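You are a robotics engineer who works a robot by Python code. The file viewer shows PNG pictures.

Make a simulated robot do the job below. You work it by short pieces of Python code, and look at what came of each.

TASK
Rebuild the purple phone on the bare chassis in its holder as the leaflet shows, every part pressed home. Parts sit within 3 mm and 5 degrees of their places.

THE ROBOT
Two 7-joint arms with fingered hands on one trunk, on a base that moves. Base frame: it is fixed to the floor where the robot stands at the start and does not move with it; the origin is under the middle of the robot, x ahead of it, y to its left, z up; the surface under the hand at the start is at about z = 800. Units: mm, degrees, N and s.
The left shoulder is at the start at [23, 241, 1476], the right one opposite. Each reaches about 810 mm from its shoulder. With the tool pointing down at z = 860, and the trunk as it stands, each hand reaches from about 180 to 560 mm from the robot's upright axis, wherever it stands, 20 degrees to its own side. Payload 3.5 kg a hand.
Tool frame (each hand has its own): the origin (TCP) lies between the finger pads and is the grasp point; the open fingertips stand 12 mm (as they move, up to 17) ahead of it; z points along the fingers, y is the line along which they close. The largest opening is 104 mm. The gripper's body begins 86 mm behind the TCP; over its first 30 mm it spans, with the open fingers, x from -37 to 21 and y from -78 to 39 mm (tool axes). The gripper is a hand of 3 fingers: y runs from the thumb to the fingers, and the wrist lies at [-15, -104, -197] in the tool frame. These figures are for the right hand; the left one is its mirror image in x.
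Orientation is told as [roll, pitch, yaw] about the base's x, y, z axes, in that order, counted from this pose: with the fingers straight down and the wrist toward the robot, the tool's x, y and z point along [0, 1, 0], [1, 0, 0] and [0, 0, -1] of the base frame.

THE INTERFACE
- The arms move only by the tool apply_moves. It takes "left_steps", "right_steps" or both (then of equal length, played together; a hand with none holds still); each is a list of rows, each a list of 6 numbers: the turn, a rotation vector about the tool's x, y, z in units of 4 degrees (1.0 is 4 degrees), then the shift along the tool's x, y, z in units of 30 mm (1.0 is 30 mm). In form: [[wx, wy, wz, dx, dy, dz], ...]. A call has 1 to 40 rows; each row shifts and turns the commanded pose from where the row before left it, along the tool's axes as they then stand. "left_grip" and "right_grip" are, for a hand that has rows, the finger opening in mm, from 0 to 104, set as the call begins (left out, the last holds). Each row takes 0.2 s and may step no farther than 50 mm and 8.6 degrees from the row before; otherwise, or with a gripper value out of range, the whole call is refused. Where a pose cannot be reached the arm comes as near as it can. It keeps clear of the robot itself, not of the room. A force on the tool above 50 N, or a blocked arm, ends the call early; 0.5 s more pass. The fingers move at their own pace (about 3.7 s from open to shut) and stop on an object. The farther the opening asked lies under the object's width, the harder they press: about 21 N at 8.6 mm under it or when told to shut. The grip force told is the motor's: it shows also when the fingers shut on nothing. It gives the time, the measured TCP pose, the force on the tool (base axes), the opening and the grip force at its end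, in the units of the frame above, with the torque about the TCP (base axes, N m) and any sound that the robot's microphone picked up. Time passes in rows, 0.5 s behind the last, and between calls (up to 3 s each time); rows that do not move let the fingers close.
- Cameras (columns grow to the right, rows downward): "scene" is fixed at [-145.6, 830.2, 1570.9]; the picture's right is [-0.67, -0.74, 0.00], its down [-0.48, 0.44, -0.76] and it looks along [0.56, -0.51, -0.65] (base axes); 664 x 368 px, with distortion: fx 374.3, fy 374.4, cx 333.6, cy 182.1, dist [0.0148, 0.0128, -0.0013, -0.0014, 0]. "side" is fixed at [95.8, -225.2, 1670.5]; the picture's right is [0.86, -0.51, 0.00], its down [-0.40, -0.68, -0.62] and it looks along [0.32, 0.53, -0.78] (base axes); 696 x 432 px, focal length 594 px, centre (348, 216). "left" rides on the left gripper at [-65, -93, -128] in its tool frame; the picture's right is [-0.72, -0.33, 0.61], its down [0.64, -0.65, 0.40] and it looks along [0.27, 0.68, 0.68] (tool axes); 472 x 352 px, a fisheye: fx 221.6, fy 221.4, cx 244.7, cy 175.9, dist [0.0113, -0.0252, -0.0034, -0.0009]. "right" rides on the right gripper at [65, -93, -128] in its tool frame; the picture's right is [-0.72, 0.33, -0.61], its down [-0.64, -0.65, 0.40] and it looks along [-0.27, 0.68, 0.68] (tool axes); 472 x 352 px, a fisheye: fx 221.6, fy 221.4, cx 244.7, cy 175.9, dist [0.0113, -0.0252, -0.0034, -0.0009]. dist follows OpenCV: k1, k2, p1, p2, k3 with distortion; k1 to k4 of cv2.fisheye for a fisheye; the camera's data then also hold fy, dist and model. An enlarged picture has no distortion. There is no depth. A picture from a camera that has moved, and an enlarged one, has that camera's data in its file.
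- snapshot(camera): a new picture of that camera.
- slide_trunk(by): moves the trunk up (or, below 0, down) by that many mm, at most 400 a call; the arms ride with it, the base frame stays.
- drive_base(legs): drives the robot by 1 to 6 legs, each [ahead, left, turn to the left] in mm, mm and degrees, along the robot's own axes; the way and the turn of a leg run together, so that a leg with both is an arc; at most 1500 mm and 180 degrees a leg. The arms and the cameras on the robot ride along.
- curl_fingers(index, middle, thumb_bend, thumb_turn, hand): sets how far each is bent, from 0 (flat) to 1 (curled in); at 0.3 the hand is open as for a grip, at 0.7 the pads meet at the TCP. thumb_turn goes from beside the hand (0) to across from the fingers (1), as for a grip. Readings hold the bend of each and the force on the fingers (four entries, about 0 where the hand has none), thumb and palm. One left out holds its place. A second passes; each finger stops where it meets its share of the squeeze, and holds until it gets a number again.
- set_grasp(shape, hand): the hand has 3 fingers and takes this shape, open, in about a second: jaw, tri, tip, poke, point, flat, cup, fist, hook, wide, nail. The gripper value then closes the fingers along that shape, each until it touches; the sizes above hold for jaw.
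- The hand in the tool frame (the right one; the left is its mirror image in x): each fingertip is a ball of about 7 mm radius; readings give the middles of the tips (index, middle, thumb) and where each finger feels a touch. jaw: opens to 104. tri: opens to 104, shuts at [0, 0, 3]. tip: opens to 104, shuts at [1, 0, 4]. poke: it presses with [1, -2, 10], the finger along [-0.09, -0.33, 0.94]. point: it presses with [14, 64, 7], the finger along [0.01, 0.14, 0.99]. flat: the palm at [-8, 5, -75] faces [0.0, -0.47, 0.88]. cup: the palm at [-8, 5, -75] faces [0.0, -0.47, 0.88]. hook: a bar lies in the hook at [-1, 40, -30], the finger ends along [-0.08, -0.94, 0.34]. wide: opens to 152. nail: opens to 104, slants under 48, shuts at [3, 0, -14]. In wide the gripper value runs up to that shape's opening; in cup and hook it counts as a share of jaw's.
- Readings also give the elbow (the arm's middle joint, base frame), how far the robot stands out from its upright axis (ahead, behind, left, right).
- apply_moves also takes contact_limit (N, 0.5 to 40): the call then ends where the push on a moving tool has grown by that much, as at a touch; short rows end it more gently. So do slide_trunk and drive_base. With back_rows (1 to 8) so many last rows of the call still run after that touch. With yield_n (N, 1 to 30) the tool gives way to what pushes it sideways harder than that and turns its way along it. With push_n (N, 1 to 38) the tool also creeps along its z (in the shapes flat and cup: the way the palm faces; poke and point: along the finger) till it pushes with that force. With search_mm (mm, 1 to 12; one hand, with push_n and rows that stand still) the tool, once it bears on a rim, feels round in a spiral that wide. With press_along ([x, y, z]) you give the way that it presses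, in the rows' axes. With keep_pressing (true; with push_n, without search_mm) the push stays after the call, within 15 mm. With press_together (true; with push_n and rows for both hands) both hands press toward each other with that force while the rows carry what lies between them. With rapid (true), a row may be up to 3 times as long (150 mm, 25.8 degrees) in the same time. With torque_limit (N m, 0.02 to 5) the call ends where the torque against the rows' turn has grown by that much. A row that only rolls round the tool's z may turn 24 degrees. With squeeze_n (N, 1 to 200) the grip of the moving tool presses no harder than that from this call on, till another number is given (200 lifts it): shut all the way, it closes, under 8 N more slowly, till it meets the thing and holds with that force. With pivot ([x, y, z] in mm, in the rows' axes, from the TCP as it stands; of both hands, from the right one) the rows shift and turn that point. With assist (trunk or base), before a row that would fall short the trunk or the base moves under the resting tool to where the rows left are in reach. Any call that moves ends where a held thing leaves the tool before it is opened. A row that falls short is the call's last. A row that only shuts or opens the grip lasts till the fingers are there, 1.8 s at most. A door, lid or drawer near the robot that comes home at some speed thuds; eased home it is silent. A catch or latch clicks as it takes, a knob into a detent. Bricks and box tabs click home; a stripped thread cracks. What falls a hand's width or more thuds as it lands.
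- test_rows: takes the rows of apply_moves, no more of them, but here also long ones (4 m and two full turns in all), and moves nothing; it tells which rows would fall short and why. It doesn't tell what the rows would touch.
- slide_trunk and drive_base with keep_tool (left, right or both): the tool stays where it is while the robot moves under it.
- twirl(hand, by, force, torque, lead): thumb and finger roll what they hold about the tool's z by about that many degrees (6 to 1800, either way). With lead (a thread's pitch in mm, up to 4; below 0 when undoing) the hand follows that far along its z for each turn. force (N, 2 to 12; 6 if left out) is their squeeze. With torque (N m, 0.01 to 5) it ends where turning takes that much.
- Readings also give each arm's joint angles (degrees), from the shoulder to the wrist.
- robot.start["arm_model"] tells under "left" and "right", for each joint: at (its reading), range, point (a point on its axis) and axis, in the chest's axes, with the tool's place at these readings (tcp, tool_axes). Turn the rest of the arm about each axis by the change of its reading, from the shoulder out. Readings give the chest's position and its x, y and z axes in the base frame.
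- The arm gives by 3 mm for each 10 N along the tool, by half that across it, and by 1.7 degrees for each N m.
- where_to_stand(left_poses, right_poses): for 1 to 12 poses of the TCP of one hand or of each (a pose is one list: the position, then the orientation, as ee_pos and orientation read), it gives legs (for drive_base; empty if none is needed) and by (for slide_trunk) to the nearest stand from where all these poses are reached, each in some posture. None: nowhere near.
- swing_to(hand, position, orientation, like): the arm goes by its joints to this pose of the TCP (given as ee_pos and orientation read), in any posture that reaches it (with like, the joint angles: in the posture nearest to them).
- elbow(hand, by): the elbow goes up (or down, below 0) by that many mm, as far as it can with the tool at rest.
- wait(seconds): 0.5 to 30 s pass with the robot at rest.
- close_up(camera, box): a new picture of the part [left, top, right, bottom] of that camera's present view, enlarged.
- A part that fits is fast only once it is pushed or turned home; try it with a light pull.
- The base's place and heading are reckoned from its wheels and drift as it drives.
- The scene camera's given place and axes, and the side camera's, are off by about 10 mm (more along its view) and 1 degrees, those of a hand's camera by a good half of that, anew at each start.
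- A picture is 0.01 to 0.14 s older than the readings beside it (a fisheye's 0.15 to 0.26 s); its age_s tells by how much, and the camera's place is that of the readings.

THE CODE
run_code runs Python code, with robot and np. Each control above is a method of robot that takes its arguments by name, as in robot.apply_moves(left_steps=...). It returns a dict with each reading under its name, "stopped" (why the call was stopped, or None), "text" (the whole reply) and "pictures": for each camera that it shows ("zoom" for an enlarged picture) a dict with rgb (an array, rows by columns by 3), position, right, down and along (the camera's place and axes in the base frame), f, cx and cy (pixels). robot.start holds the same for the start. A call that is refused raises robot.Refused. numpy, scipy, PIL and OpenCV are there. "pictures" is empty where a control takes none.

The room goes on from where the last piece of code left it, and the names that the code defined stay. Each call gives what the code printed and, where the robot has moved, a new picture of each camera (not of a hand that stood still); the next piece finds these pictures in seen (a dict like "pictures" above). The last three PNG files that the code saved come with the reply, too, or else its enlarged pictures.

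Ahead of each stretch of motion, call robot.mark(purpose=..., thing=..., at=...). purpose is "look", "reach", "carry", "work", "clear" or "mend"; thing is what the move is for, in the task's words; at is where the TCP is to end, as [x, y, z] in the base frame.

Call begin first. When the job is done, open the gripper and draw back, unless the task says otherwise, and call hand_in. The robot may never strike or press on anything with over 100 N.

Request:
begin()

```text
The code runs in /workdir/runs/start0.
time_s: 0.0
left_ee_pos: [259.2, 360.2, 1124.8]
left_orientation: [0.1, 0.0, 0.0]
left_force: [0.2, -0.3, -0.1]
left_ft_torque: [0.01, -0.01, 0.0]
left_finger_gap: 103.2
left_grip_force: 0.1
left_shape: jaw
left_bend: [0.3, 0.3, 0.3, 0.97]
left_finger forces: [0.1, 0.1, 0.0, 0.1, 0.0, 0.1]
left_fingertips: [[-6.0, 58.0, 2.9], [10.5, 58.8, 4.2], [-0.5, -58.5, 1.5]]
left_joint angles: [-37.8, 28.8, 26.7, 142.3, 35.0, -71.4, 8.5]
left_elbow: [-119.2, 396.8, 1256.3]
right_ee_pos: [460.0, 75.2, 1216.0]
right_orientation: [-0.1, 0.0, 0.0]
right_force: [0.4, -0.2, -0.4]
right_ft_torque: [0.01, -0.02, -0.03]
right_finger_gap: 103.8
right_grip_force: 0.0
right_shape: jaw
right_bend: [0.3, 0.3, 0.3, 0.97]
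right_finger forces: [0.1, 0.1, 0.1, 0.1, 0.0, 0.0]
right_fingertips: [[6.0, 58.1, 3.4], [-10.6, 58.6, 3.8], [-0.1, -59.0, 1.5]]
right_joint angles: [68.1, -0.3, -76.9, 89.5, 29.9, -96.4, 78.5]
right_elbow: [306.9, -209.4, 1364.5]
trunk travel left (down, up): [-570.0, 184.0]
robot x, y, heading: [-2.5, 2.4, 0.3]
stands out: [537.0, 240.0, 468.0, 297.0]
chest position: [4.1, -0.1, 1476.2]
chest axes: [[1.0, 0.0, -0.0089], [0.0, 1.0, 0.0], [0.0089, 0.0, 1.0]]
at 0 s; pictures: scene, right, left, side
```

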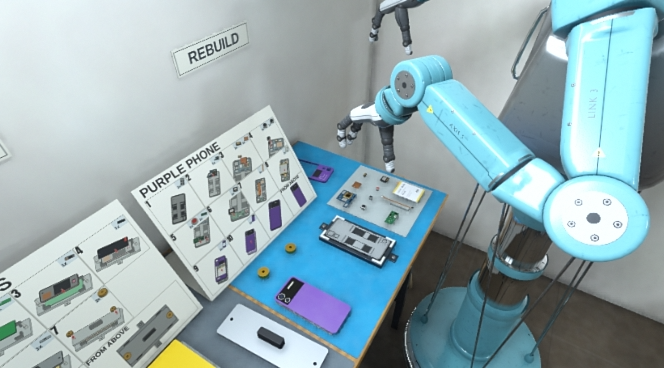

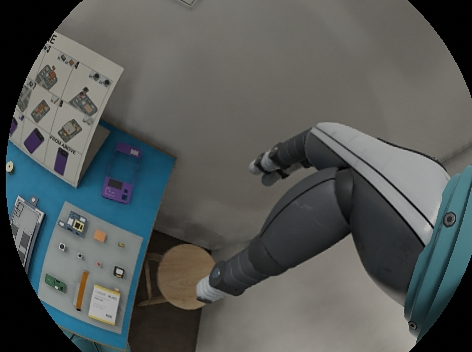

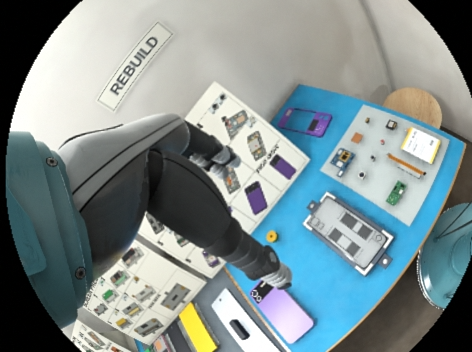

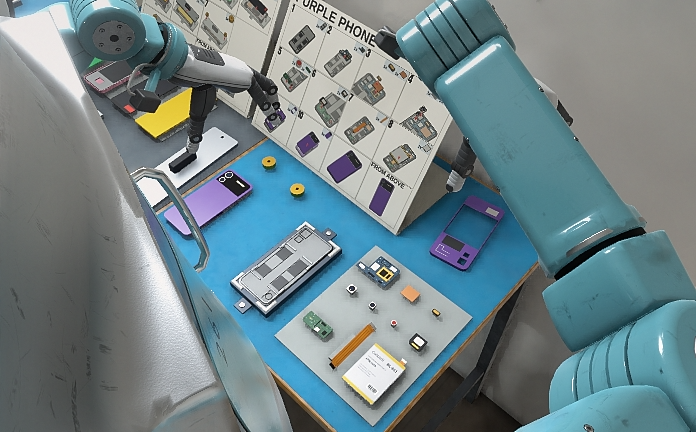

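```python
from PIL import Image
import os
def save(p,name):
    Image.fromarray(p['rgb']).save(name)
def cu(cam,box,name=None):
    r=robot.close_up(camera=cam,box=box)
    p=r['pictures']['zoom']
    if name: save(p,name)
    return p
p=cu('scene',[125,100,325,305],'a.png')
print(p['rgb'].shape,{k:v for k,v in p.items() if k!='rgb'})
p=cu('side',[245,0,455,235],'b.png')
p=cu('side',[270,240,480,430],'c.png')
print(robot.start.keys())
print(robot.start['arm_model'])
```

```text
(370, 664, 3) {'position': array([-145.6,  830.2, 1570.9]), 'right': array([-0.6731, -0.7395,  0.    ]), 'down': array([-0.482 ,  0.4387, -0.7584]), 'along': array([ 0.5609, -0.5105, -0.6518]), 'f': 677.0, 'cx': 526.8, 'cy': 148.1, 'age_s': 0.119}
dict_keys(['stopped', 'text', 'time_s', 'left_ee_pos', 'left_orientation', 'left_force', 'left_ft_torque', 'left_finger_gap', 'left_grip_force', 'left_shape', 'left_bend', 'left_finger forces', 'left_fingertips', 'left_joint angles', 'left_elbow', 'right_ee_pos', 'right_orientation', 'right_force', 'right_ft_torque', 'right_finger_gap', 'right_grip_force', 'right_shape', 'right_bend', 'right_finger forces', 'right_fingertips', 'right_joint angles', 'right_elbow', 'trunk travel left (down, up)', 'robot x, y, heading', 'stands out', 'chest position', 'chest axes', 'pictures', 'arm_model'])
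{'left': {'at': [-37.8, 28.76, 26.66, 142.34, 34.95, -71.41, 8.53], 'range': [[-66.0, 170.0], [-23.0, 147.0], [-147.0, 147.0], [2.0, 144.0], [-164.0, 164.0], [-115.0, 115.0], [-172.0, 172.0]], 'point': [[20.0, 173.5, 0.0], [20.0, 240.5, 0.0], [-28.6, 284.1, -62.7], [-118.0, 396.9, -219.7], [-24.8, 401.8, -212.2], [152.7, 375.2, -152.0], [186.2, 375.2, -195.6]], 'axis': [[0.0, -1.0, 0.0], [0.7901, 0.0, -0.613], [0.5373, -0.4811, 0.6927], [0.0909, -0.7835, -0.6148], [-0.9377, 0.1406, -0.3178], [-0.1177, -0.9889, -0.0903], [-0.6088, 0.0, 0.7933]], 'slides': [False, False, False, False, False, False, False], 'tcp': [258.9, 360.1, -348.3], 'tool_axes': [[0.0, 1.0, 0.0], [1.0, 0.0, 0.0088], [0.0088, 0.0, -1.0]]}, 'right': {'at': [68.12, -0.29, -76.91, 89.47, 29.87, -96.41, 78.53], 'range': [[-66.0, 170.0], [-23.0, 147.0], [-147.0, 147.0], [2.0, 144.0], [-164.0, 164.0], [-115.0, 115.0], [-172.0, 172.0]], 'point': [[20.0, -173.5, 0.0], [20.0, -240.5, 0.0], [104.0, -240.1, -33.7], [302.2, -211.0, -106.3], [336.7, -124.4, -98.5], [353.4, 60.0, -59.0], [386.9, 60.0, -102.6]], 'axis': [[0.0, -1.0, 0.0], [-0.3727, 0.0, -0.928], [0.928, 0.005, -0.3727], [0.364, -0.2266, 0.9034], [0.0885, 0.974, 0.2086], [0.7774, -0.1985, 0.5969], [0.609, 0.0, -0.7932]], 'slides': [False, False, False, False, False, False, False], 'tcp': [459.6, 75.1, -255.3], 'tool_axes': [[-0.0003, 1.0, -0.0003], [1.0, 0.0003, 0.009], [0.009, -0.0003, -1.0]]}}
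at 0 s; pictures: a.png, b.png, c.png
```

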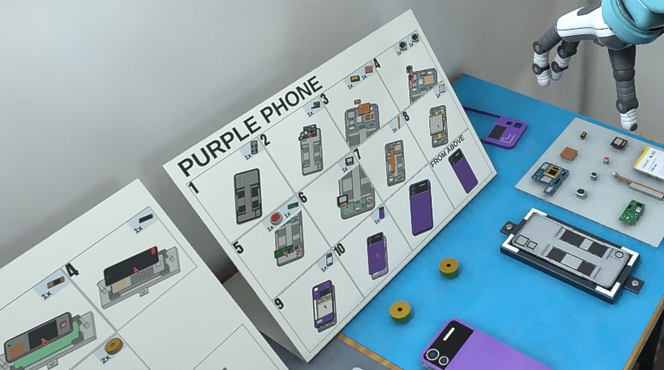

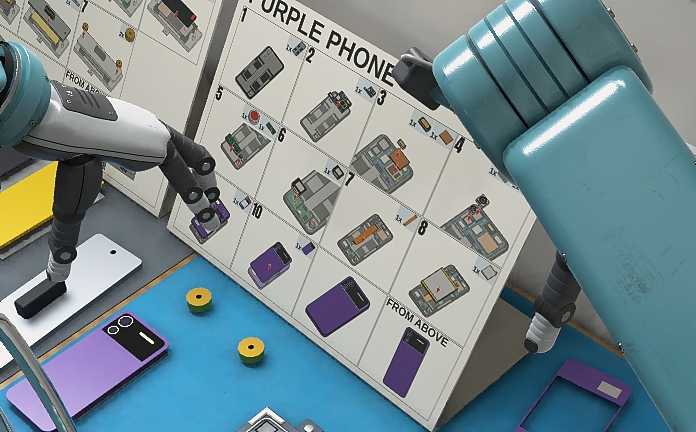

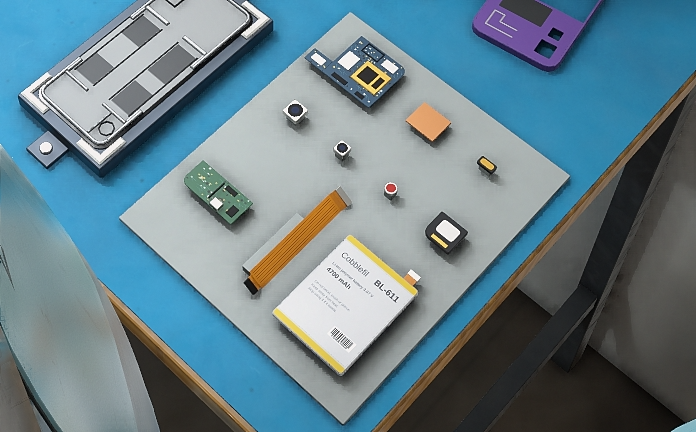

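```python
def cuc(cam,cx,cy,z=6,name=None):
    W,H={'side':(696,432),'scene':(664,368),'left':(472,352),'right':(472,352)}[cam]
    w,h=W/z,H/z
    l=min(max(cx-w/2,0),W-w); t=min(max(cy-h/2,0),H-h)
    return cu(cam,[l,t,l+w,t+h],name)
def big(p,name,s=2):
    im=Image.fromarray(p['rgb']); im.resize((int(im.width*s),int(im.height*s)),Image.LANCZOS).save(name)
big(cuc('side',325,50),'a.png')
big(cuc('side',395,100),'b.png')
big(cuc('side',315,95),'c.png')
```

```text
at 0 s; pictures: a.png, b.png, c.png
```

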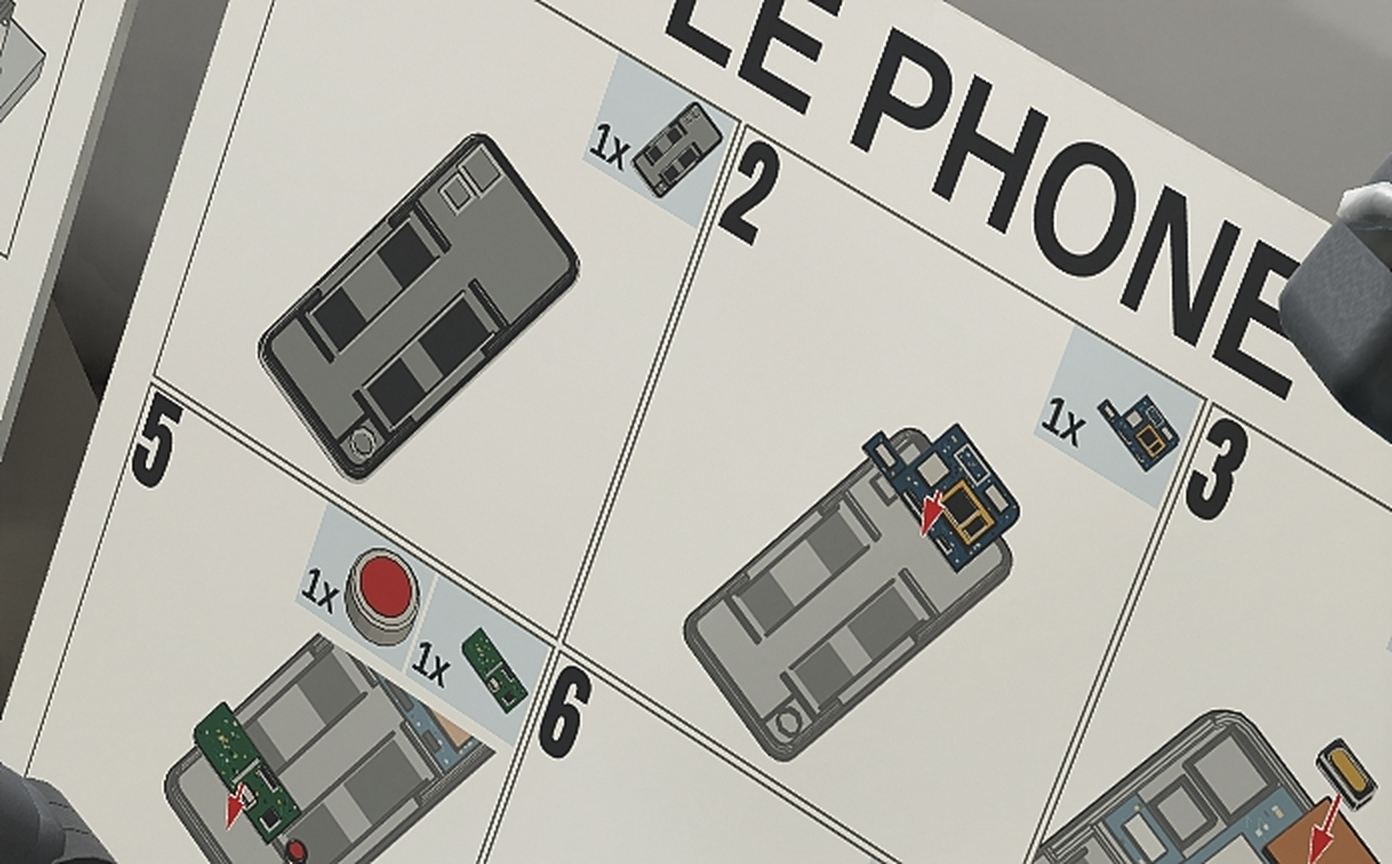

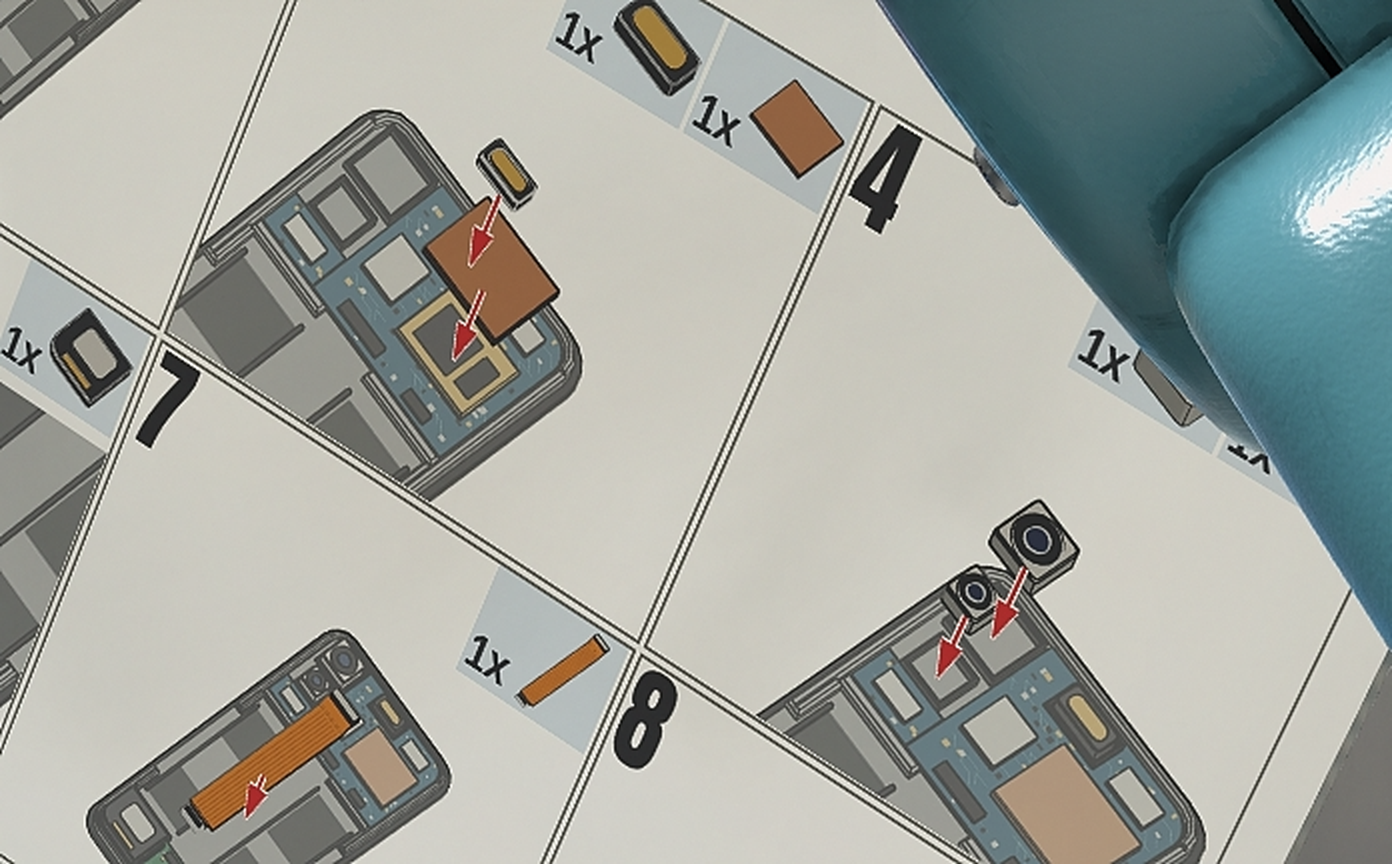

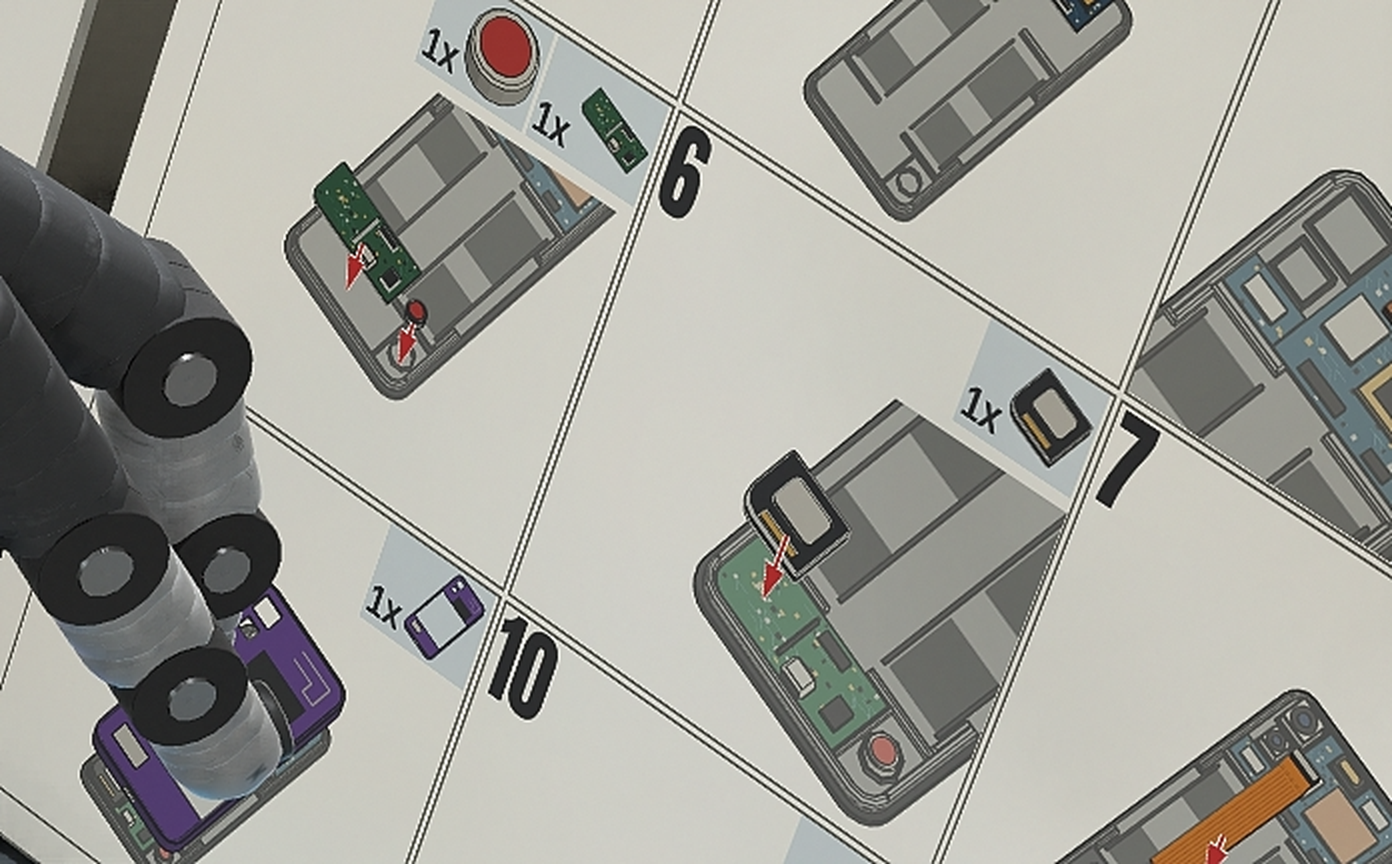

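```python
big(cuc('side',385,145),'a.png')
big(cuc('side',345,175),'b.png')
big(cuc('scene',245,245),'c.png')
```

```text
at 0 s; pictures: a.png, b.png, c.png
```

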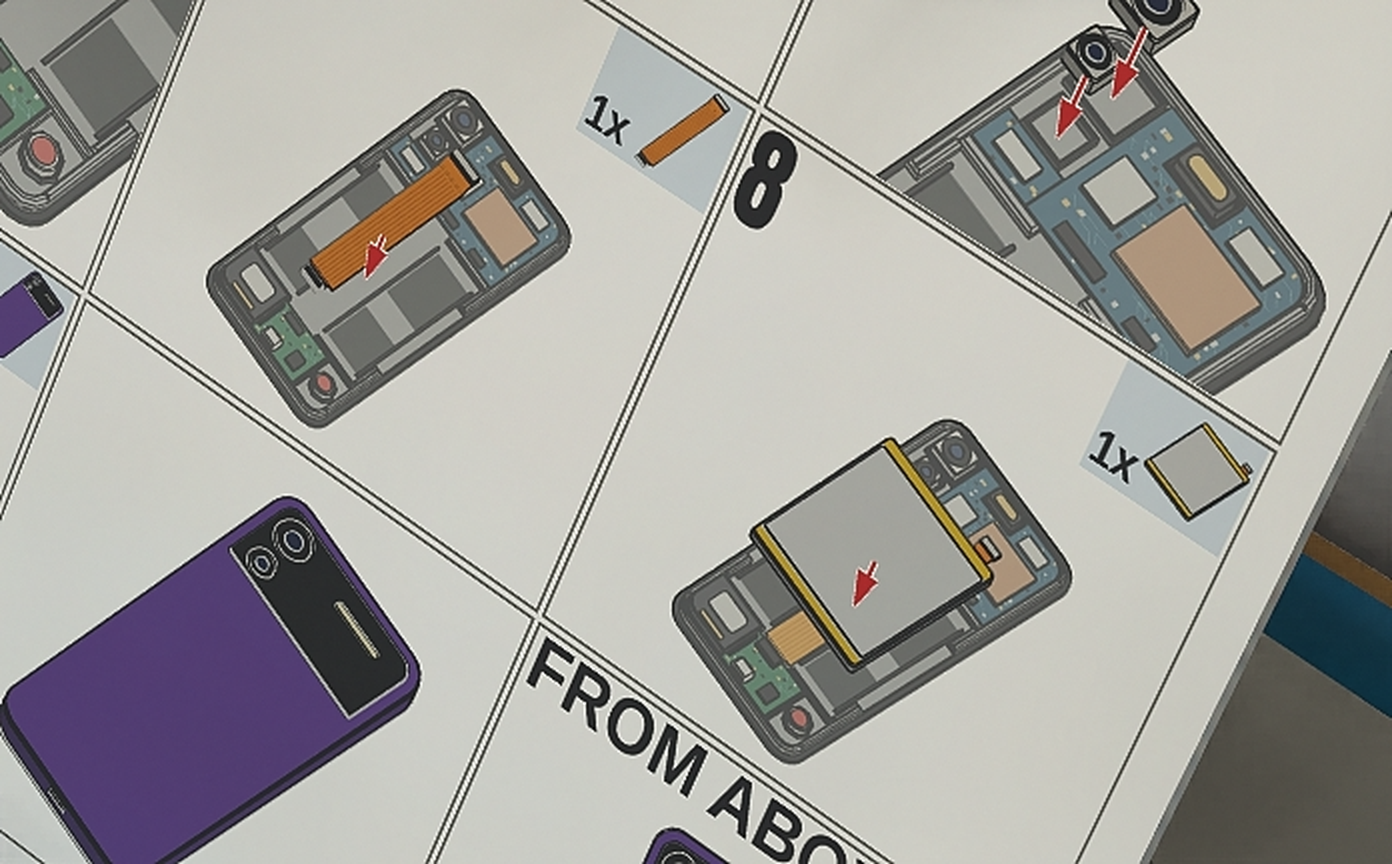

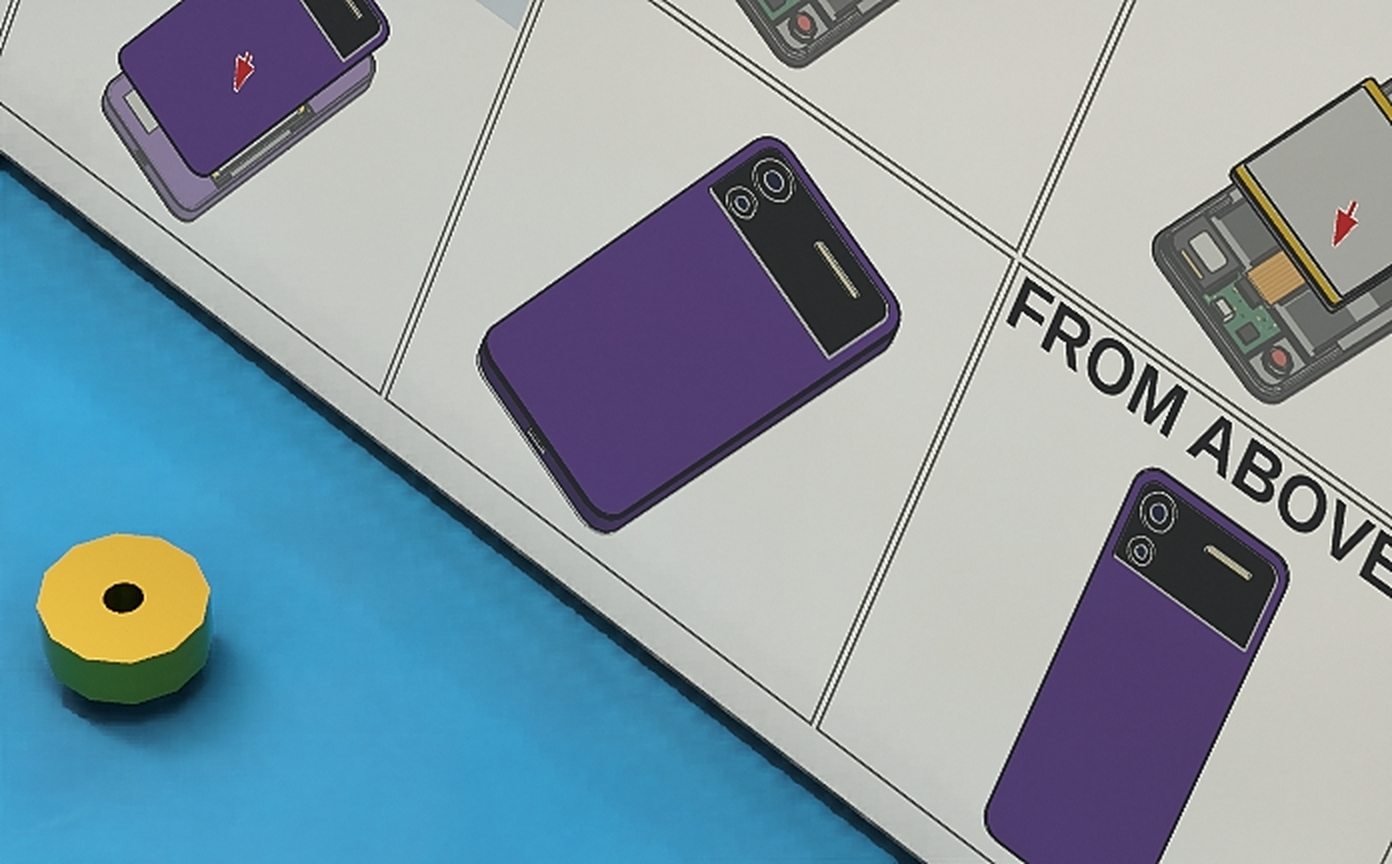

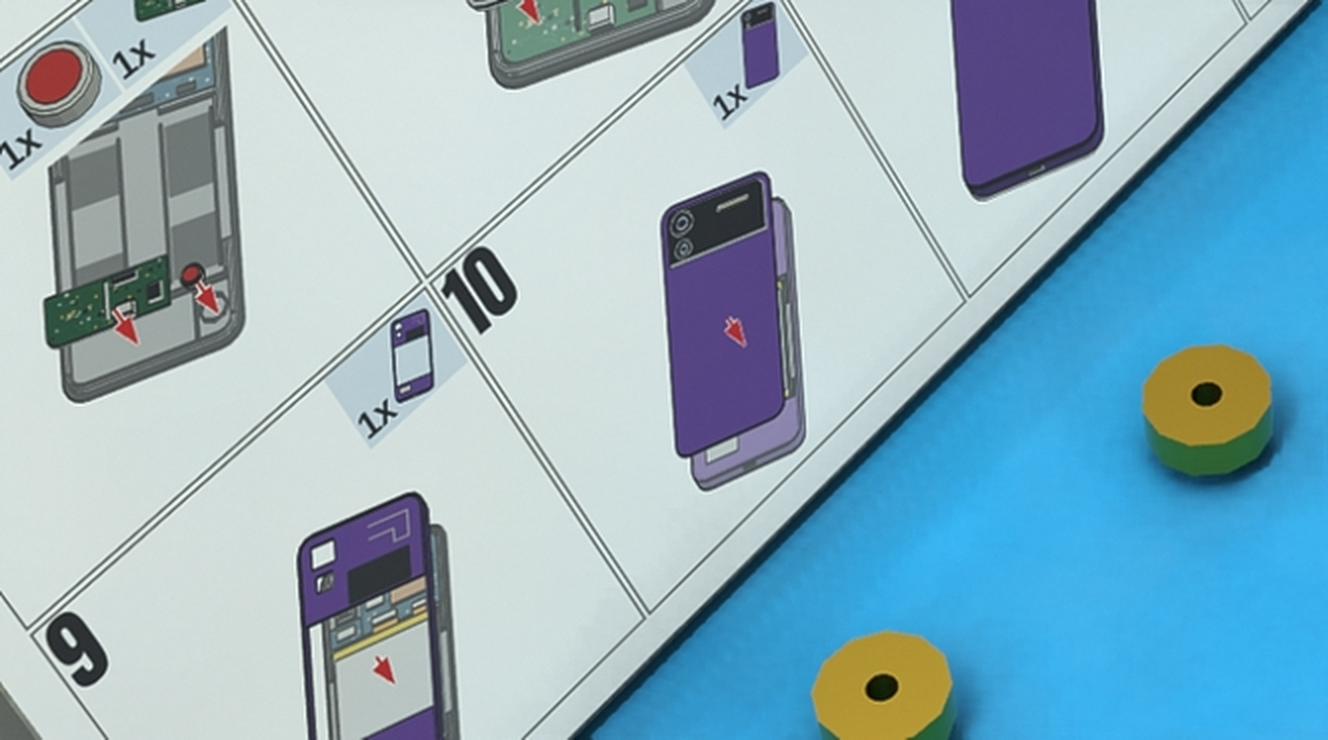

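```python
big(cuc('side',305,255),'a.png')
big(cuc('side',270,285),'b.png')
big(cuc('side',390,285),'c.png')
```

```text
at 0 s; pictures: a.png, b.png, c.png
```

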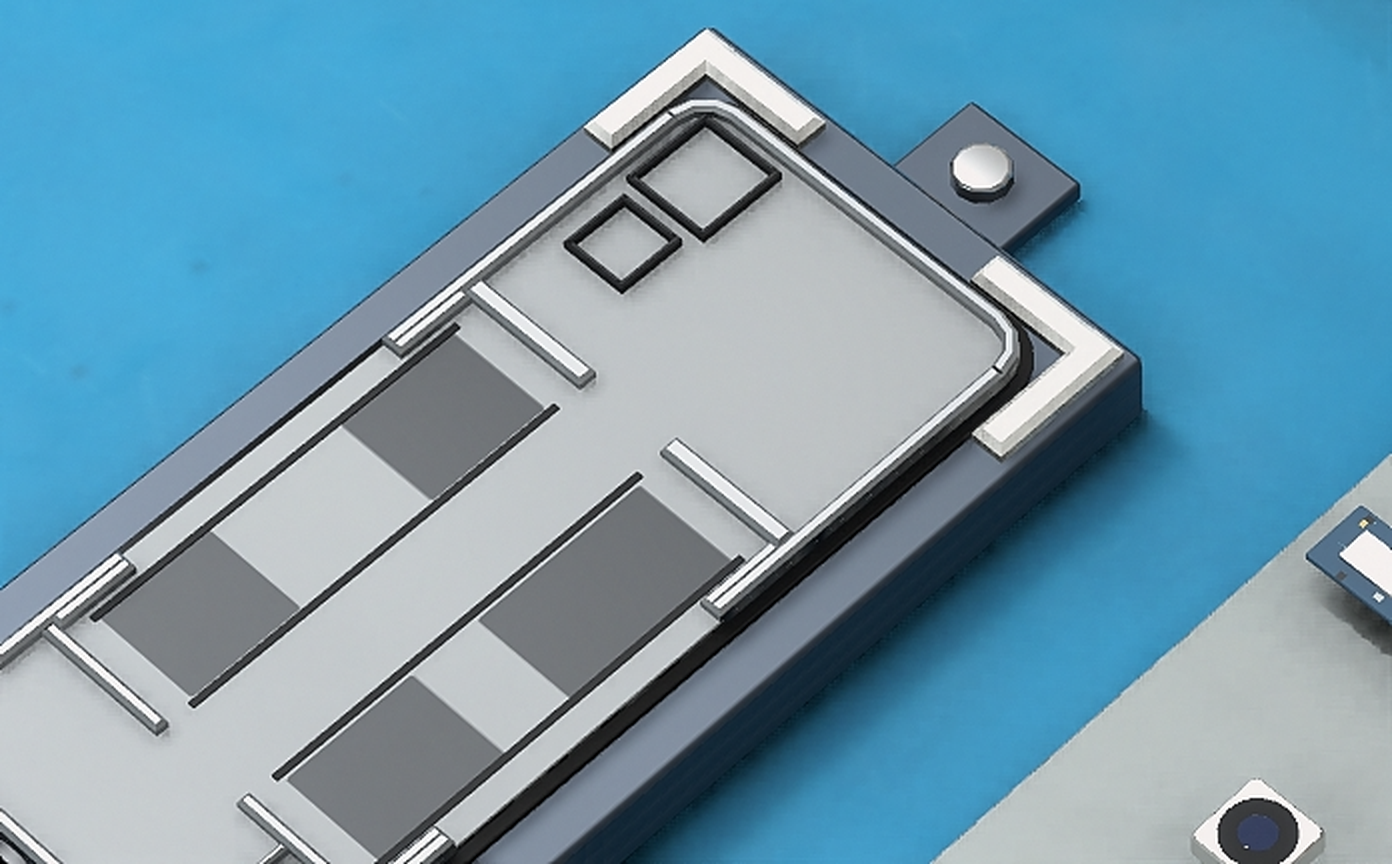

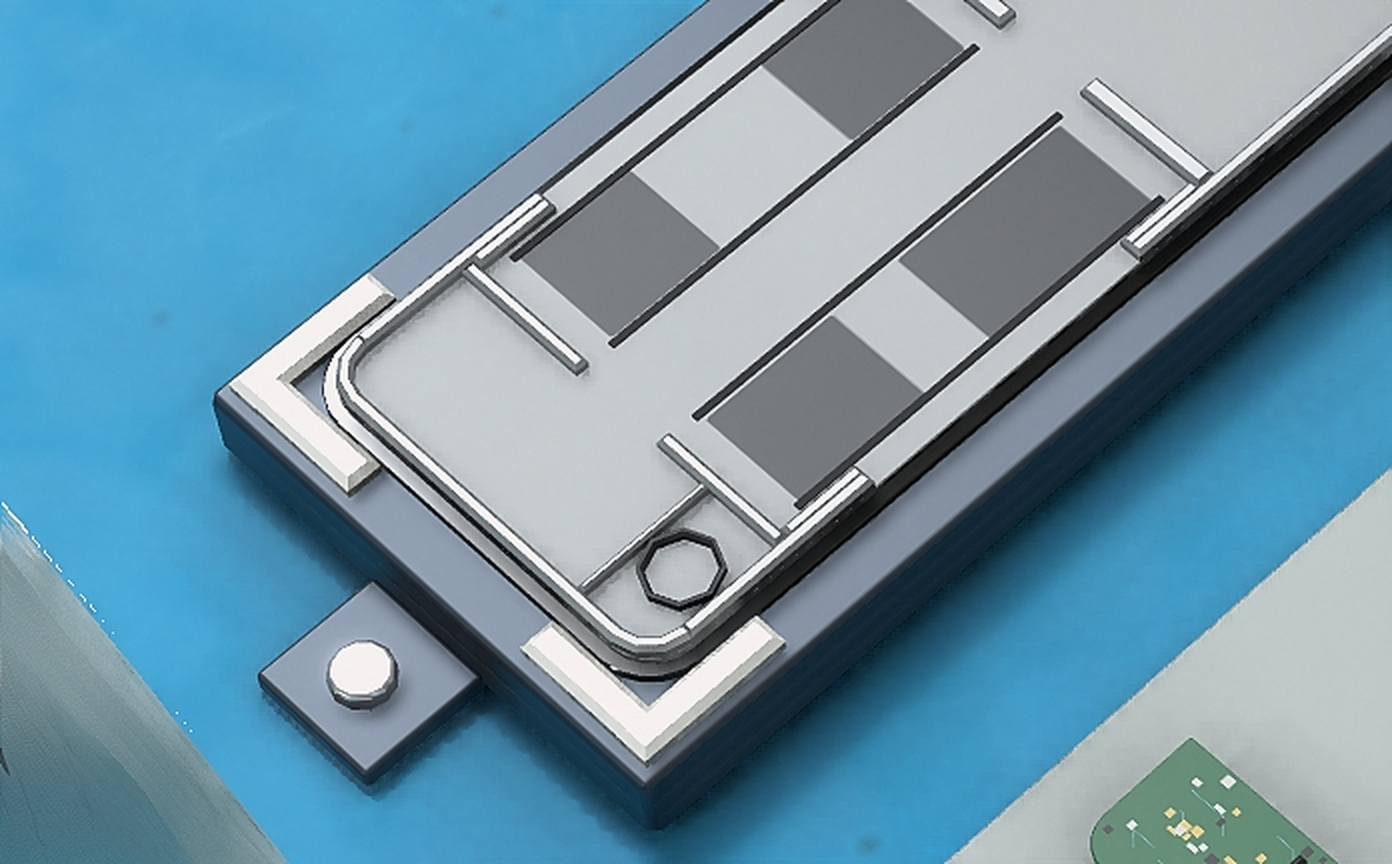

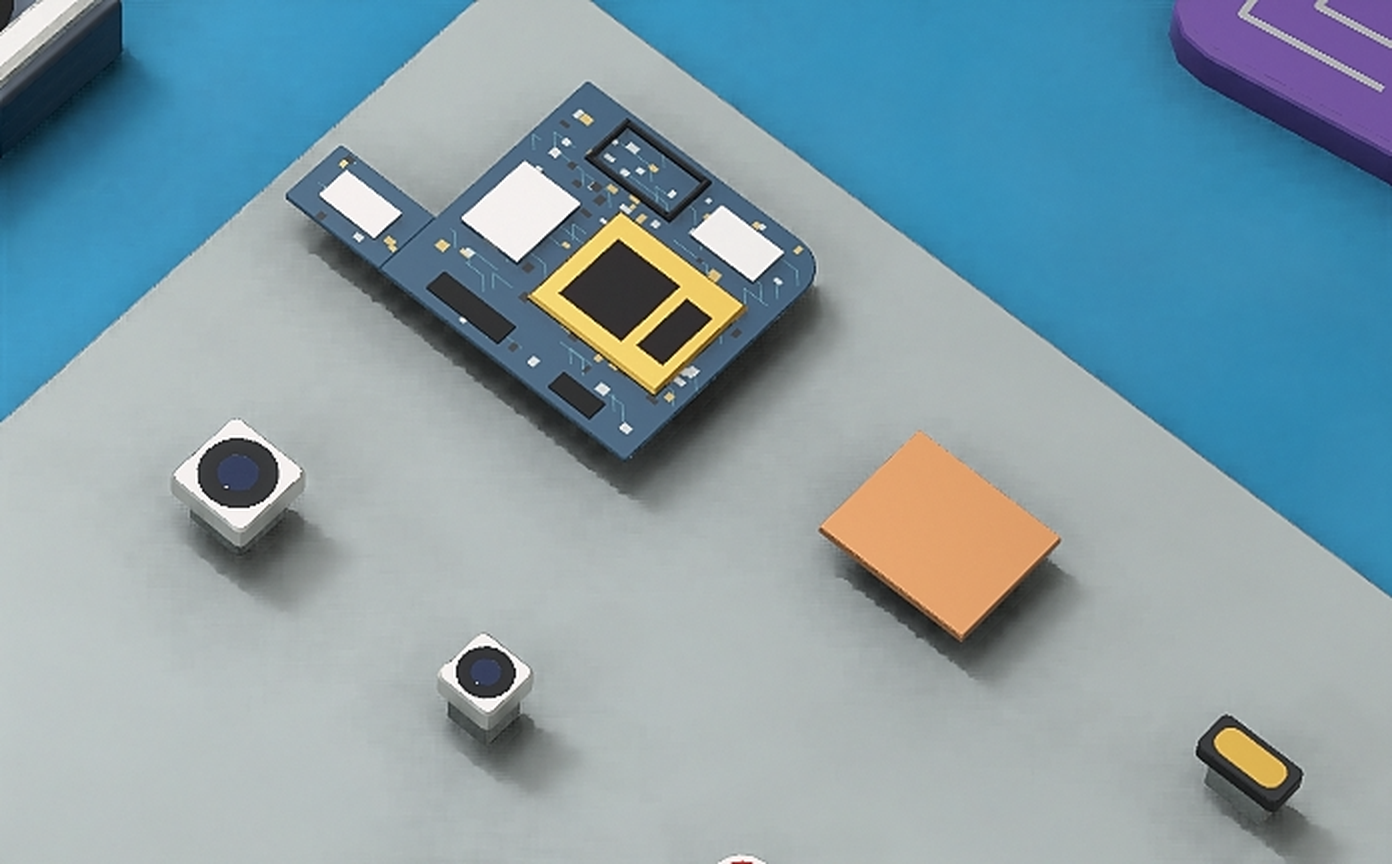

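```python
big(cuc('side',360,340),'a.png')
big(cuc('side',465,235,5),'b.png')
big(cuc('side',212,205,5),'c.png')
```

```text
at 0 s; pictures: a.png, b.png, c.png
```

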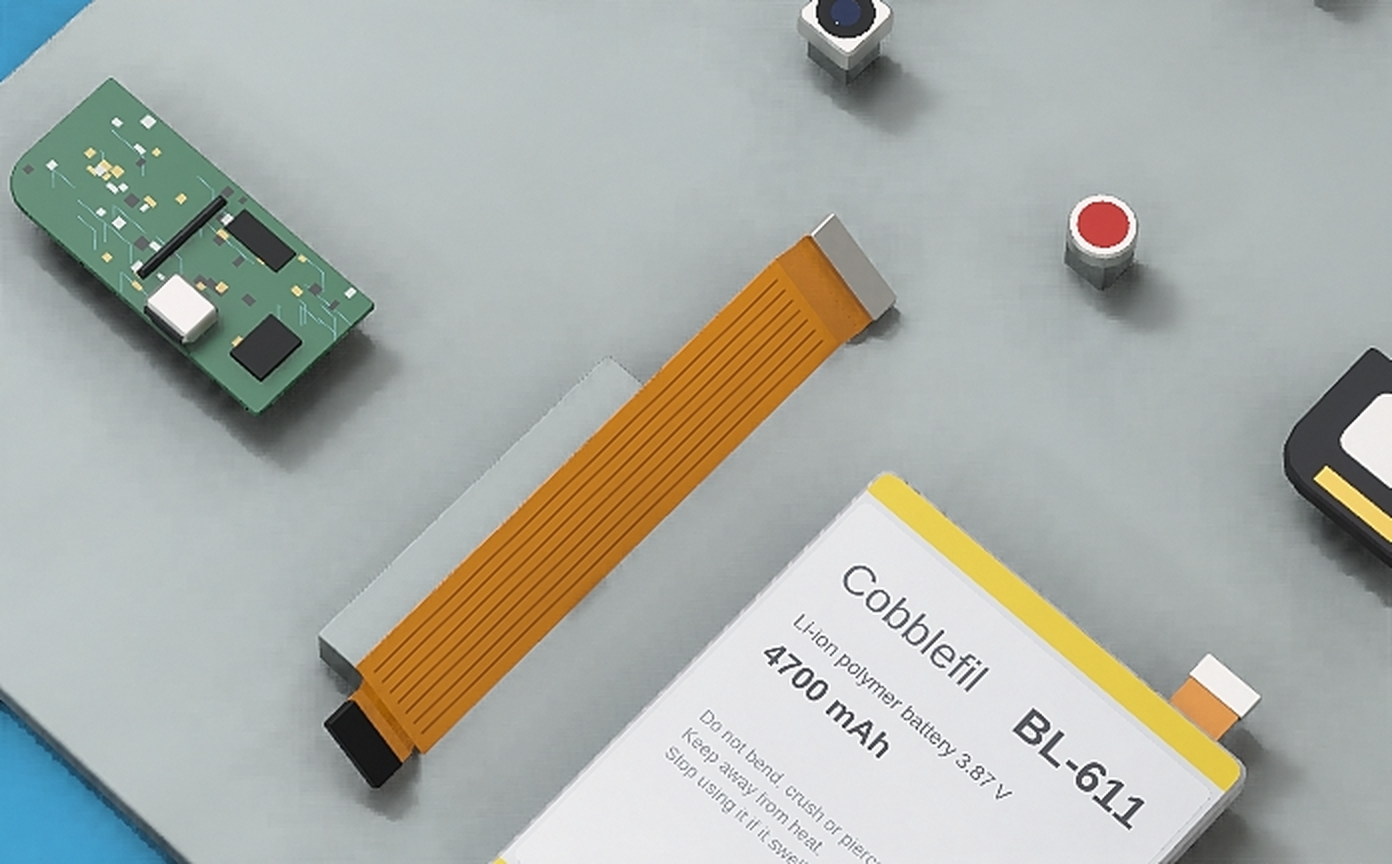

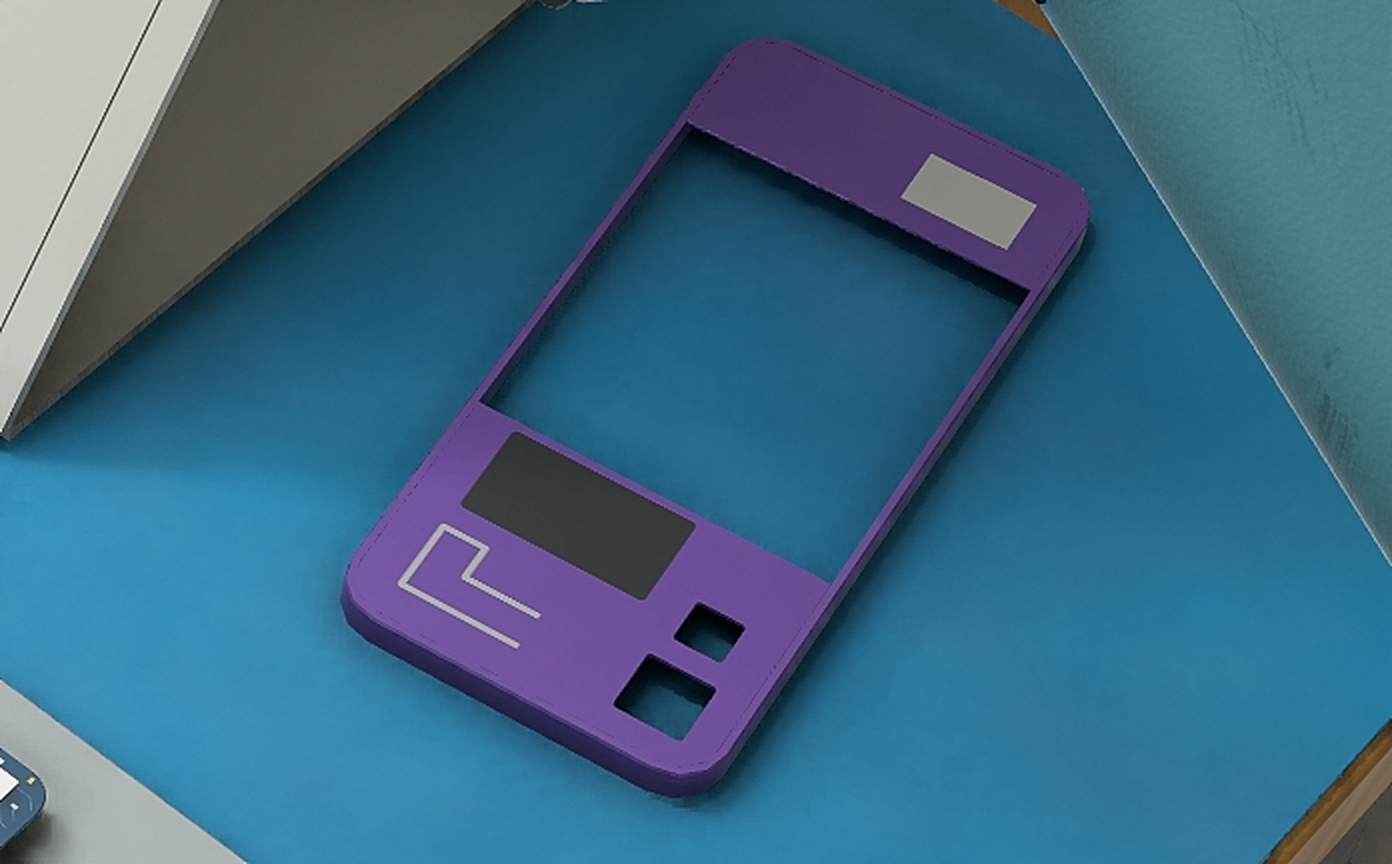

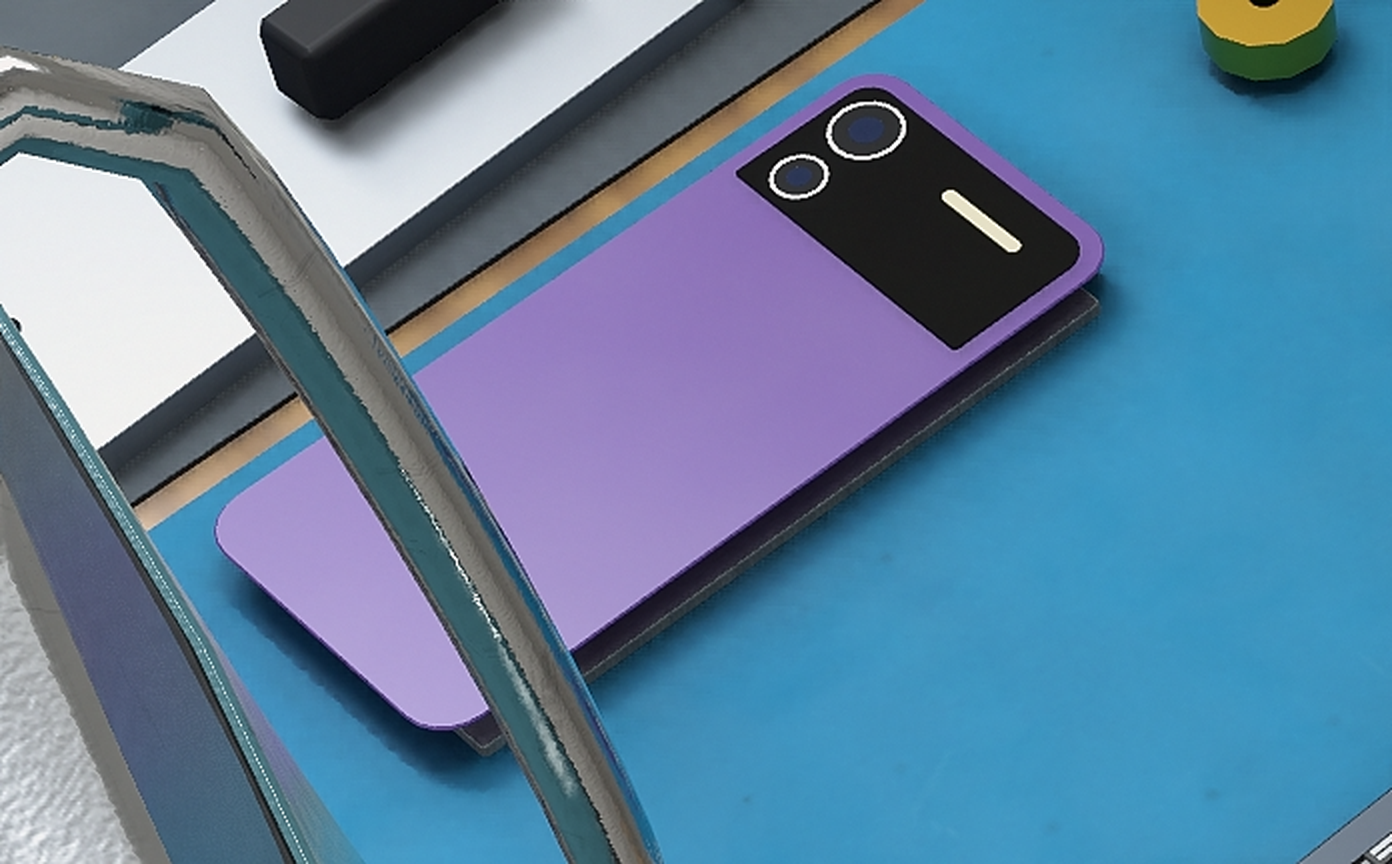

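```python
big(cuc('scene',385,200),'a.png')
big(cuc('scene',358,242),'b.png')
big(cuc('scene',312,305),'c.png')
```

```text
at 0 s; pictures: a.png, b.png, c.png
```

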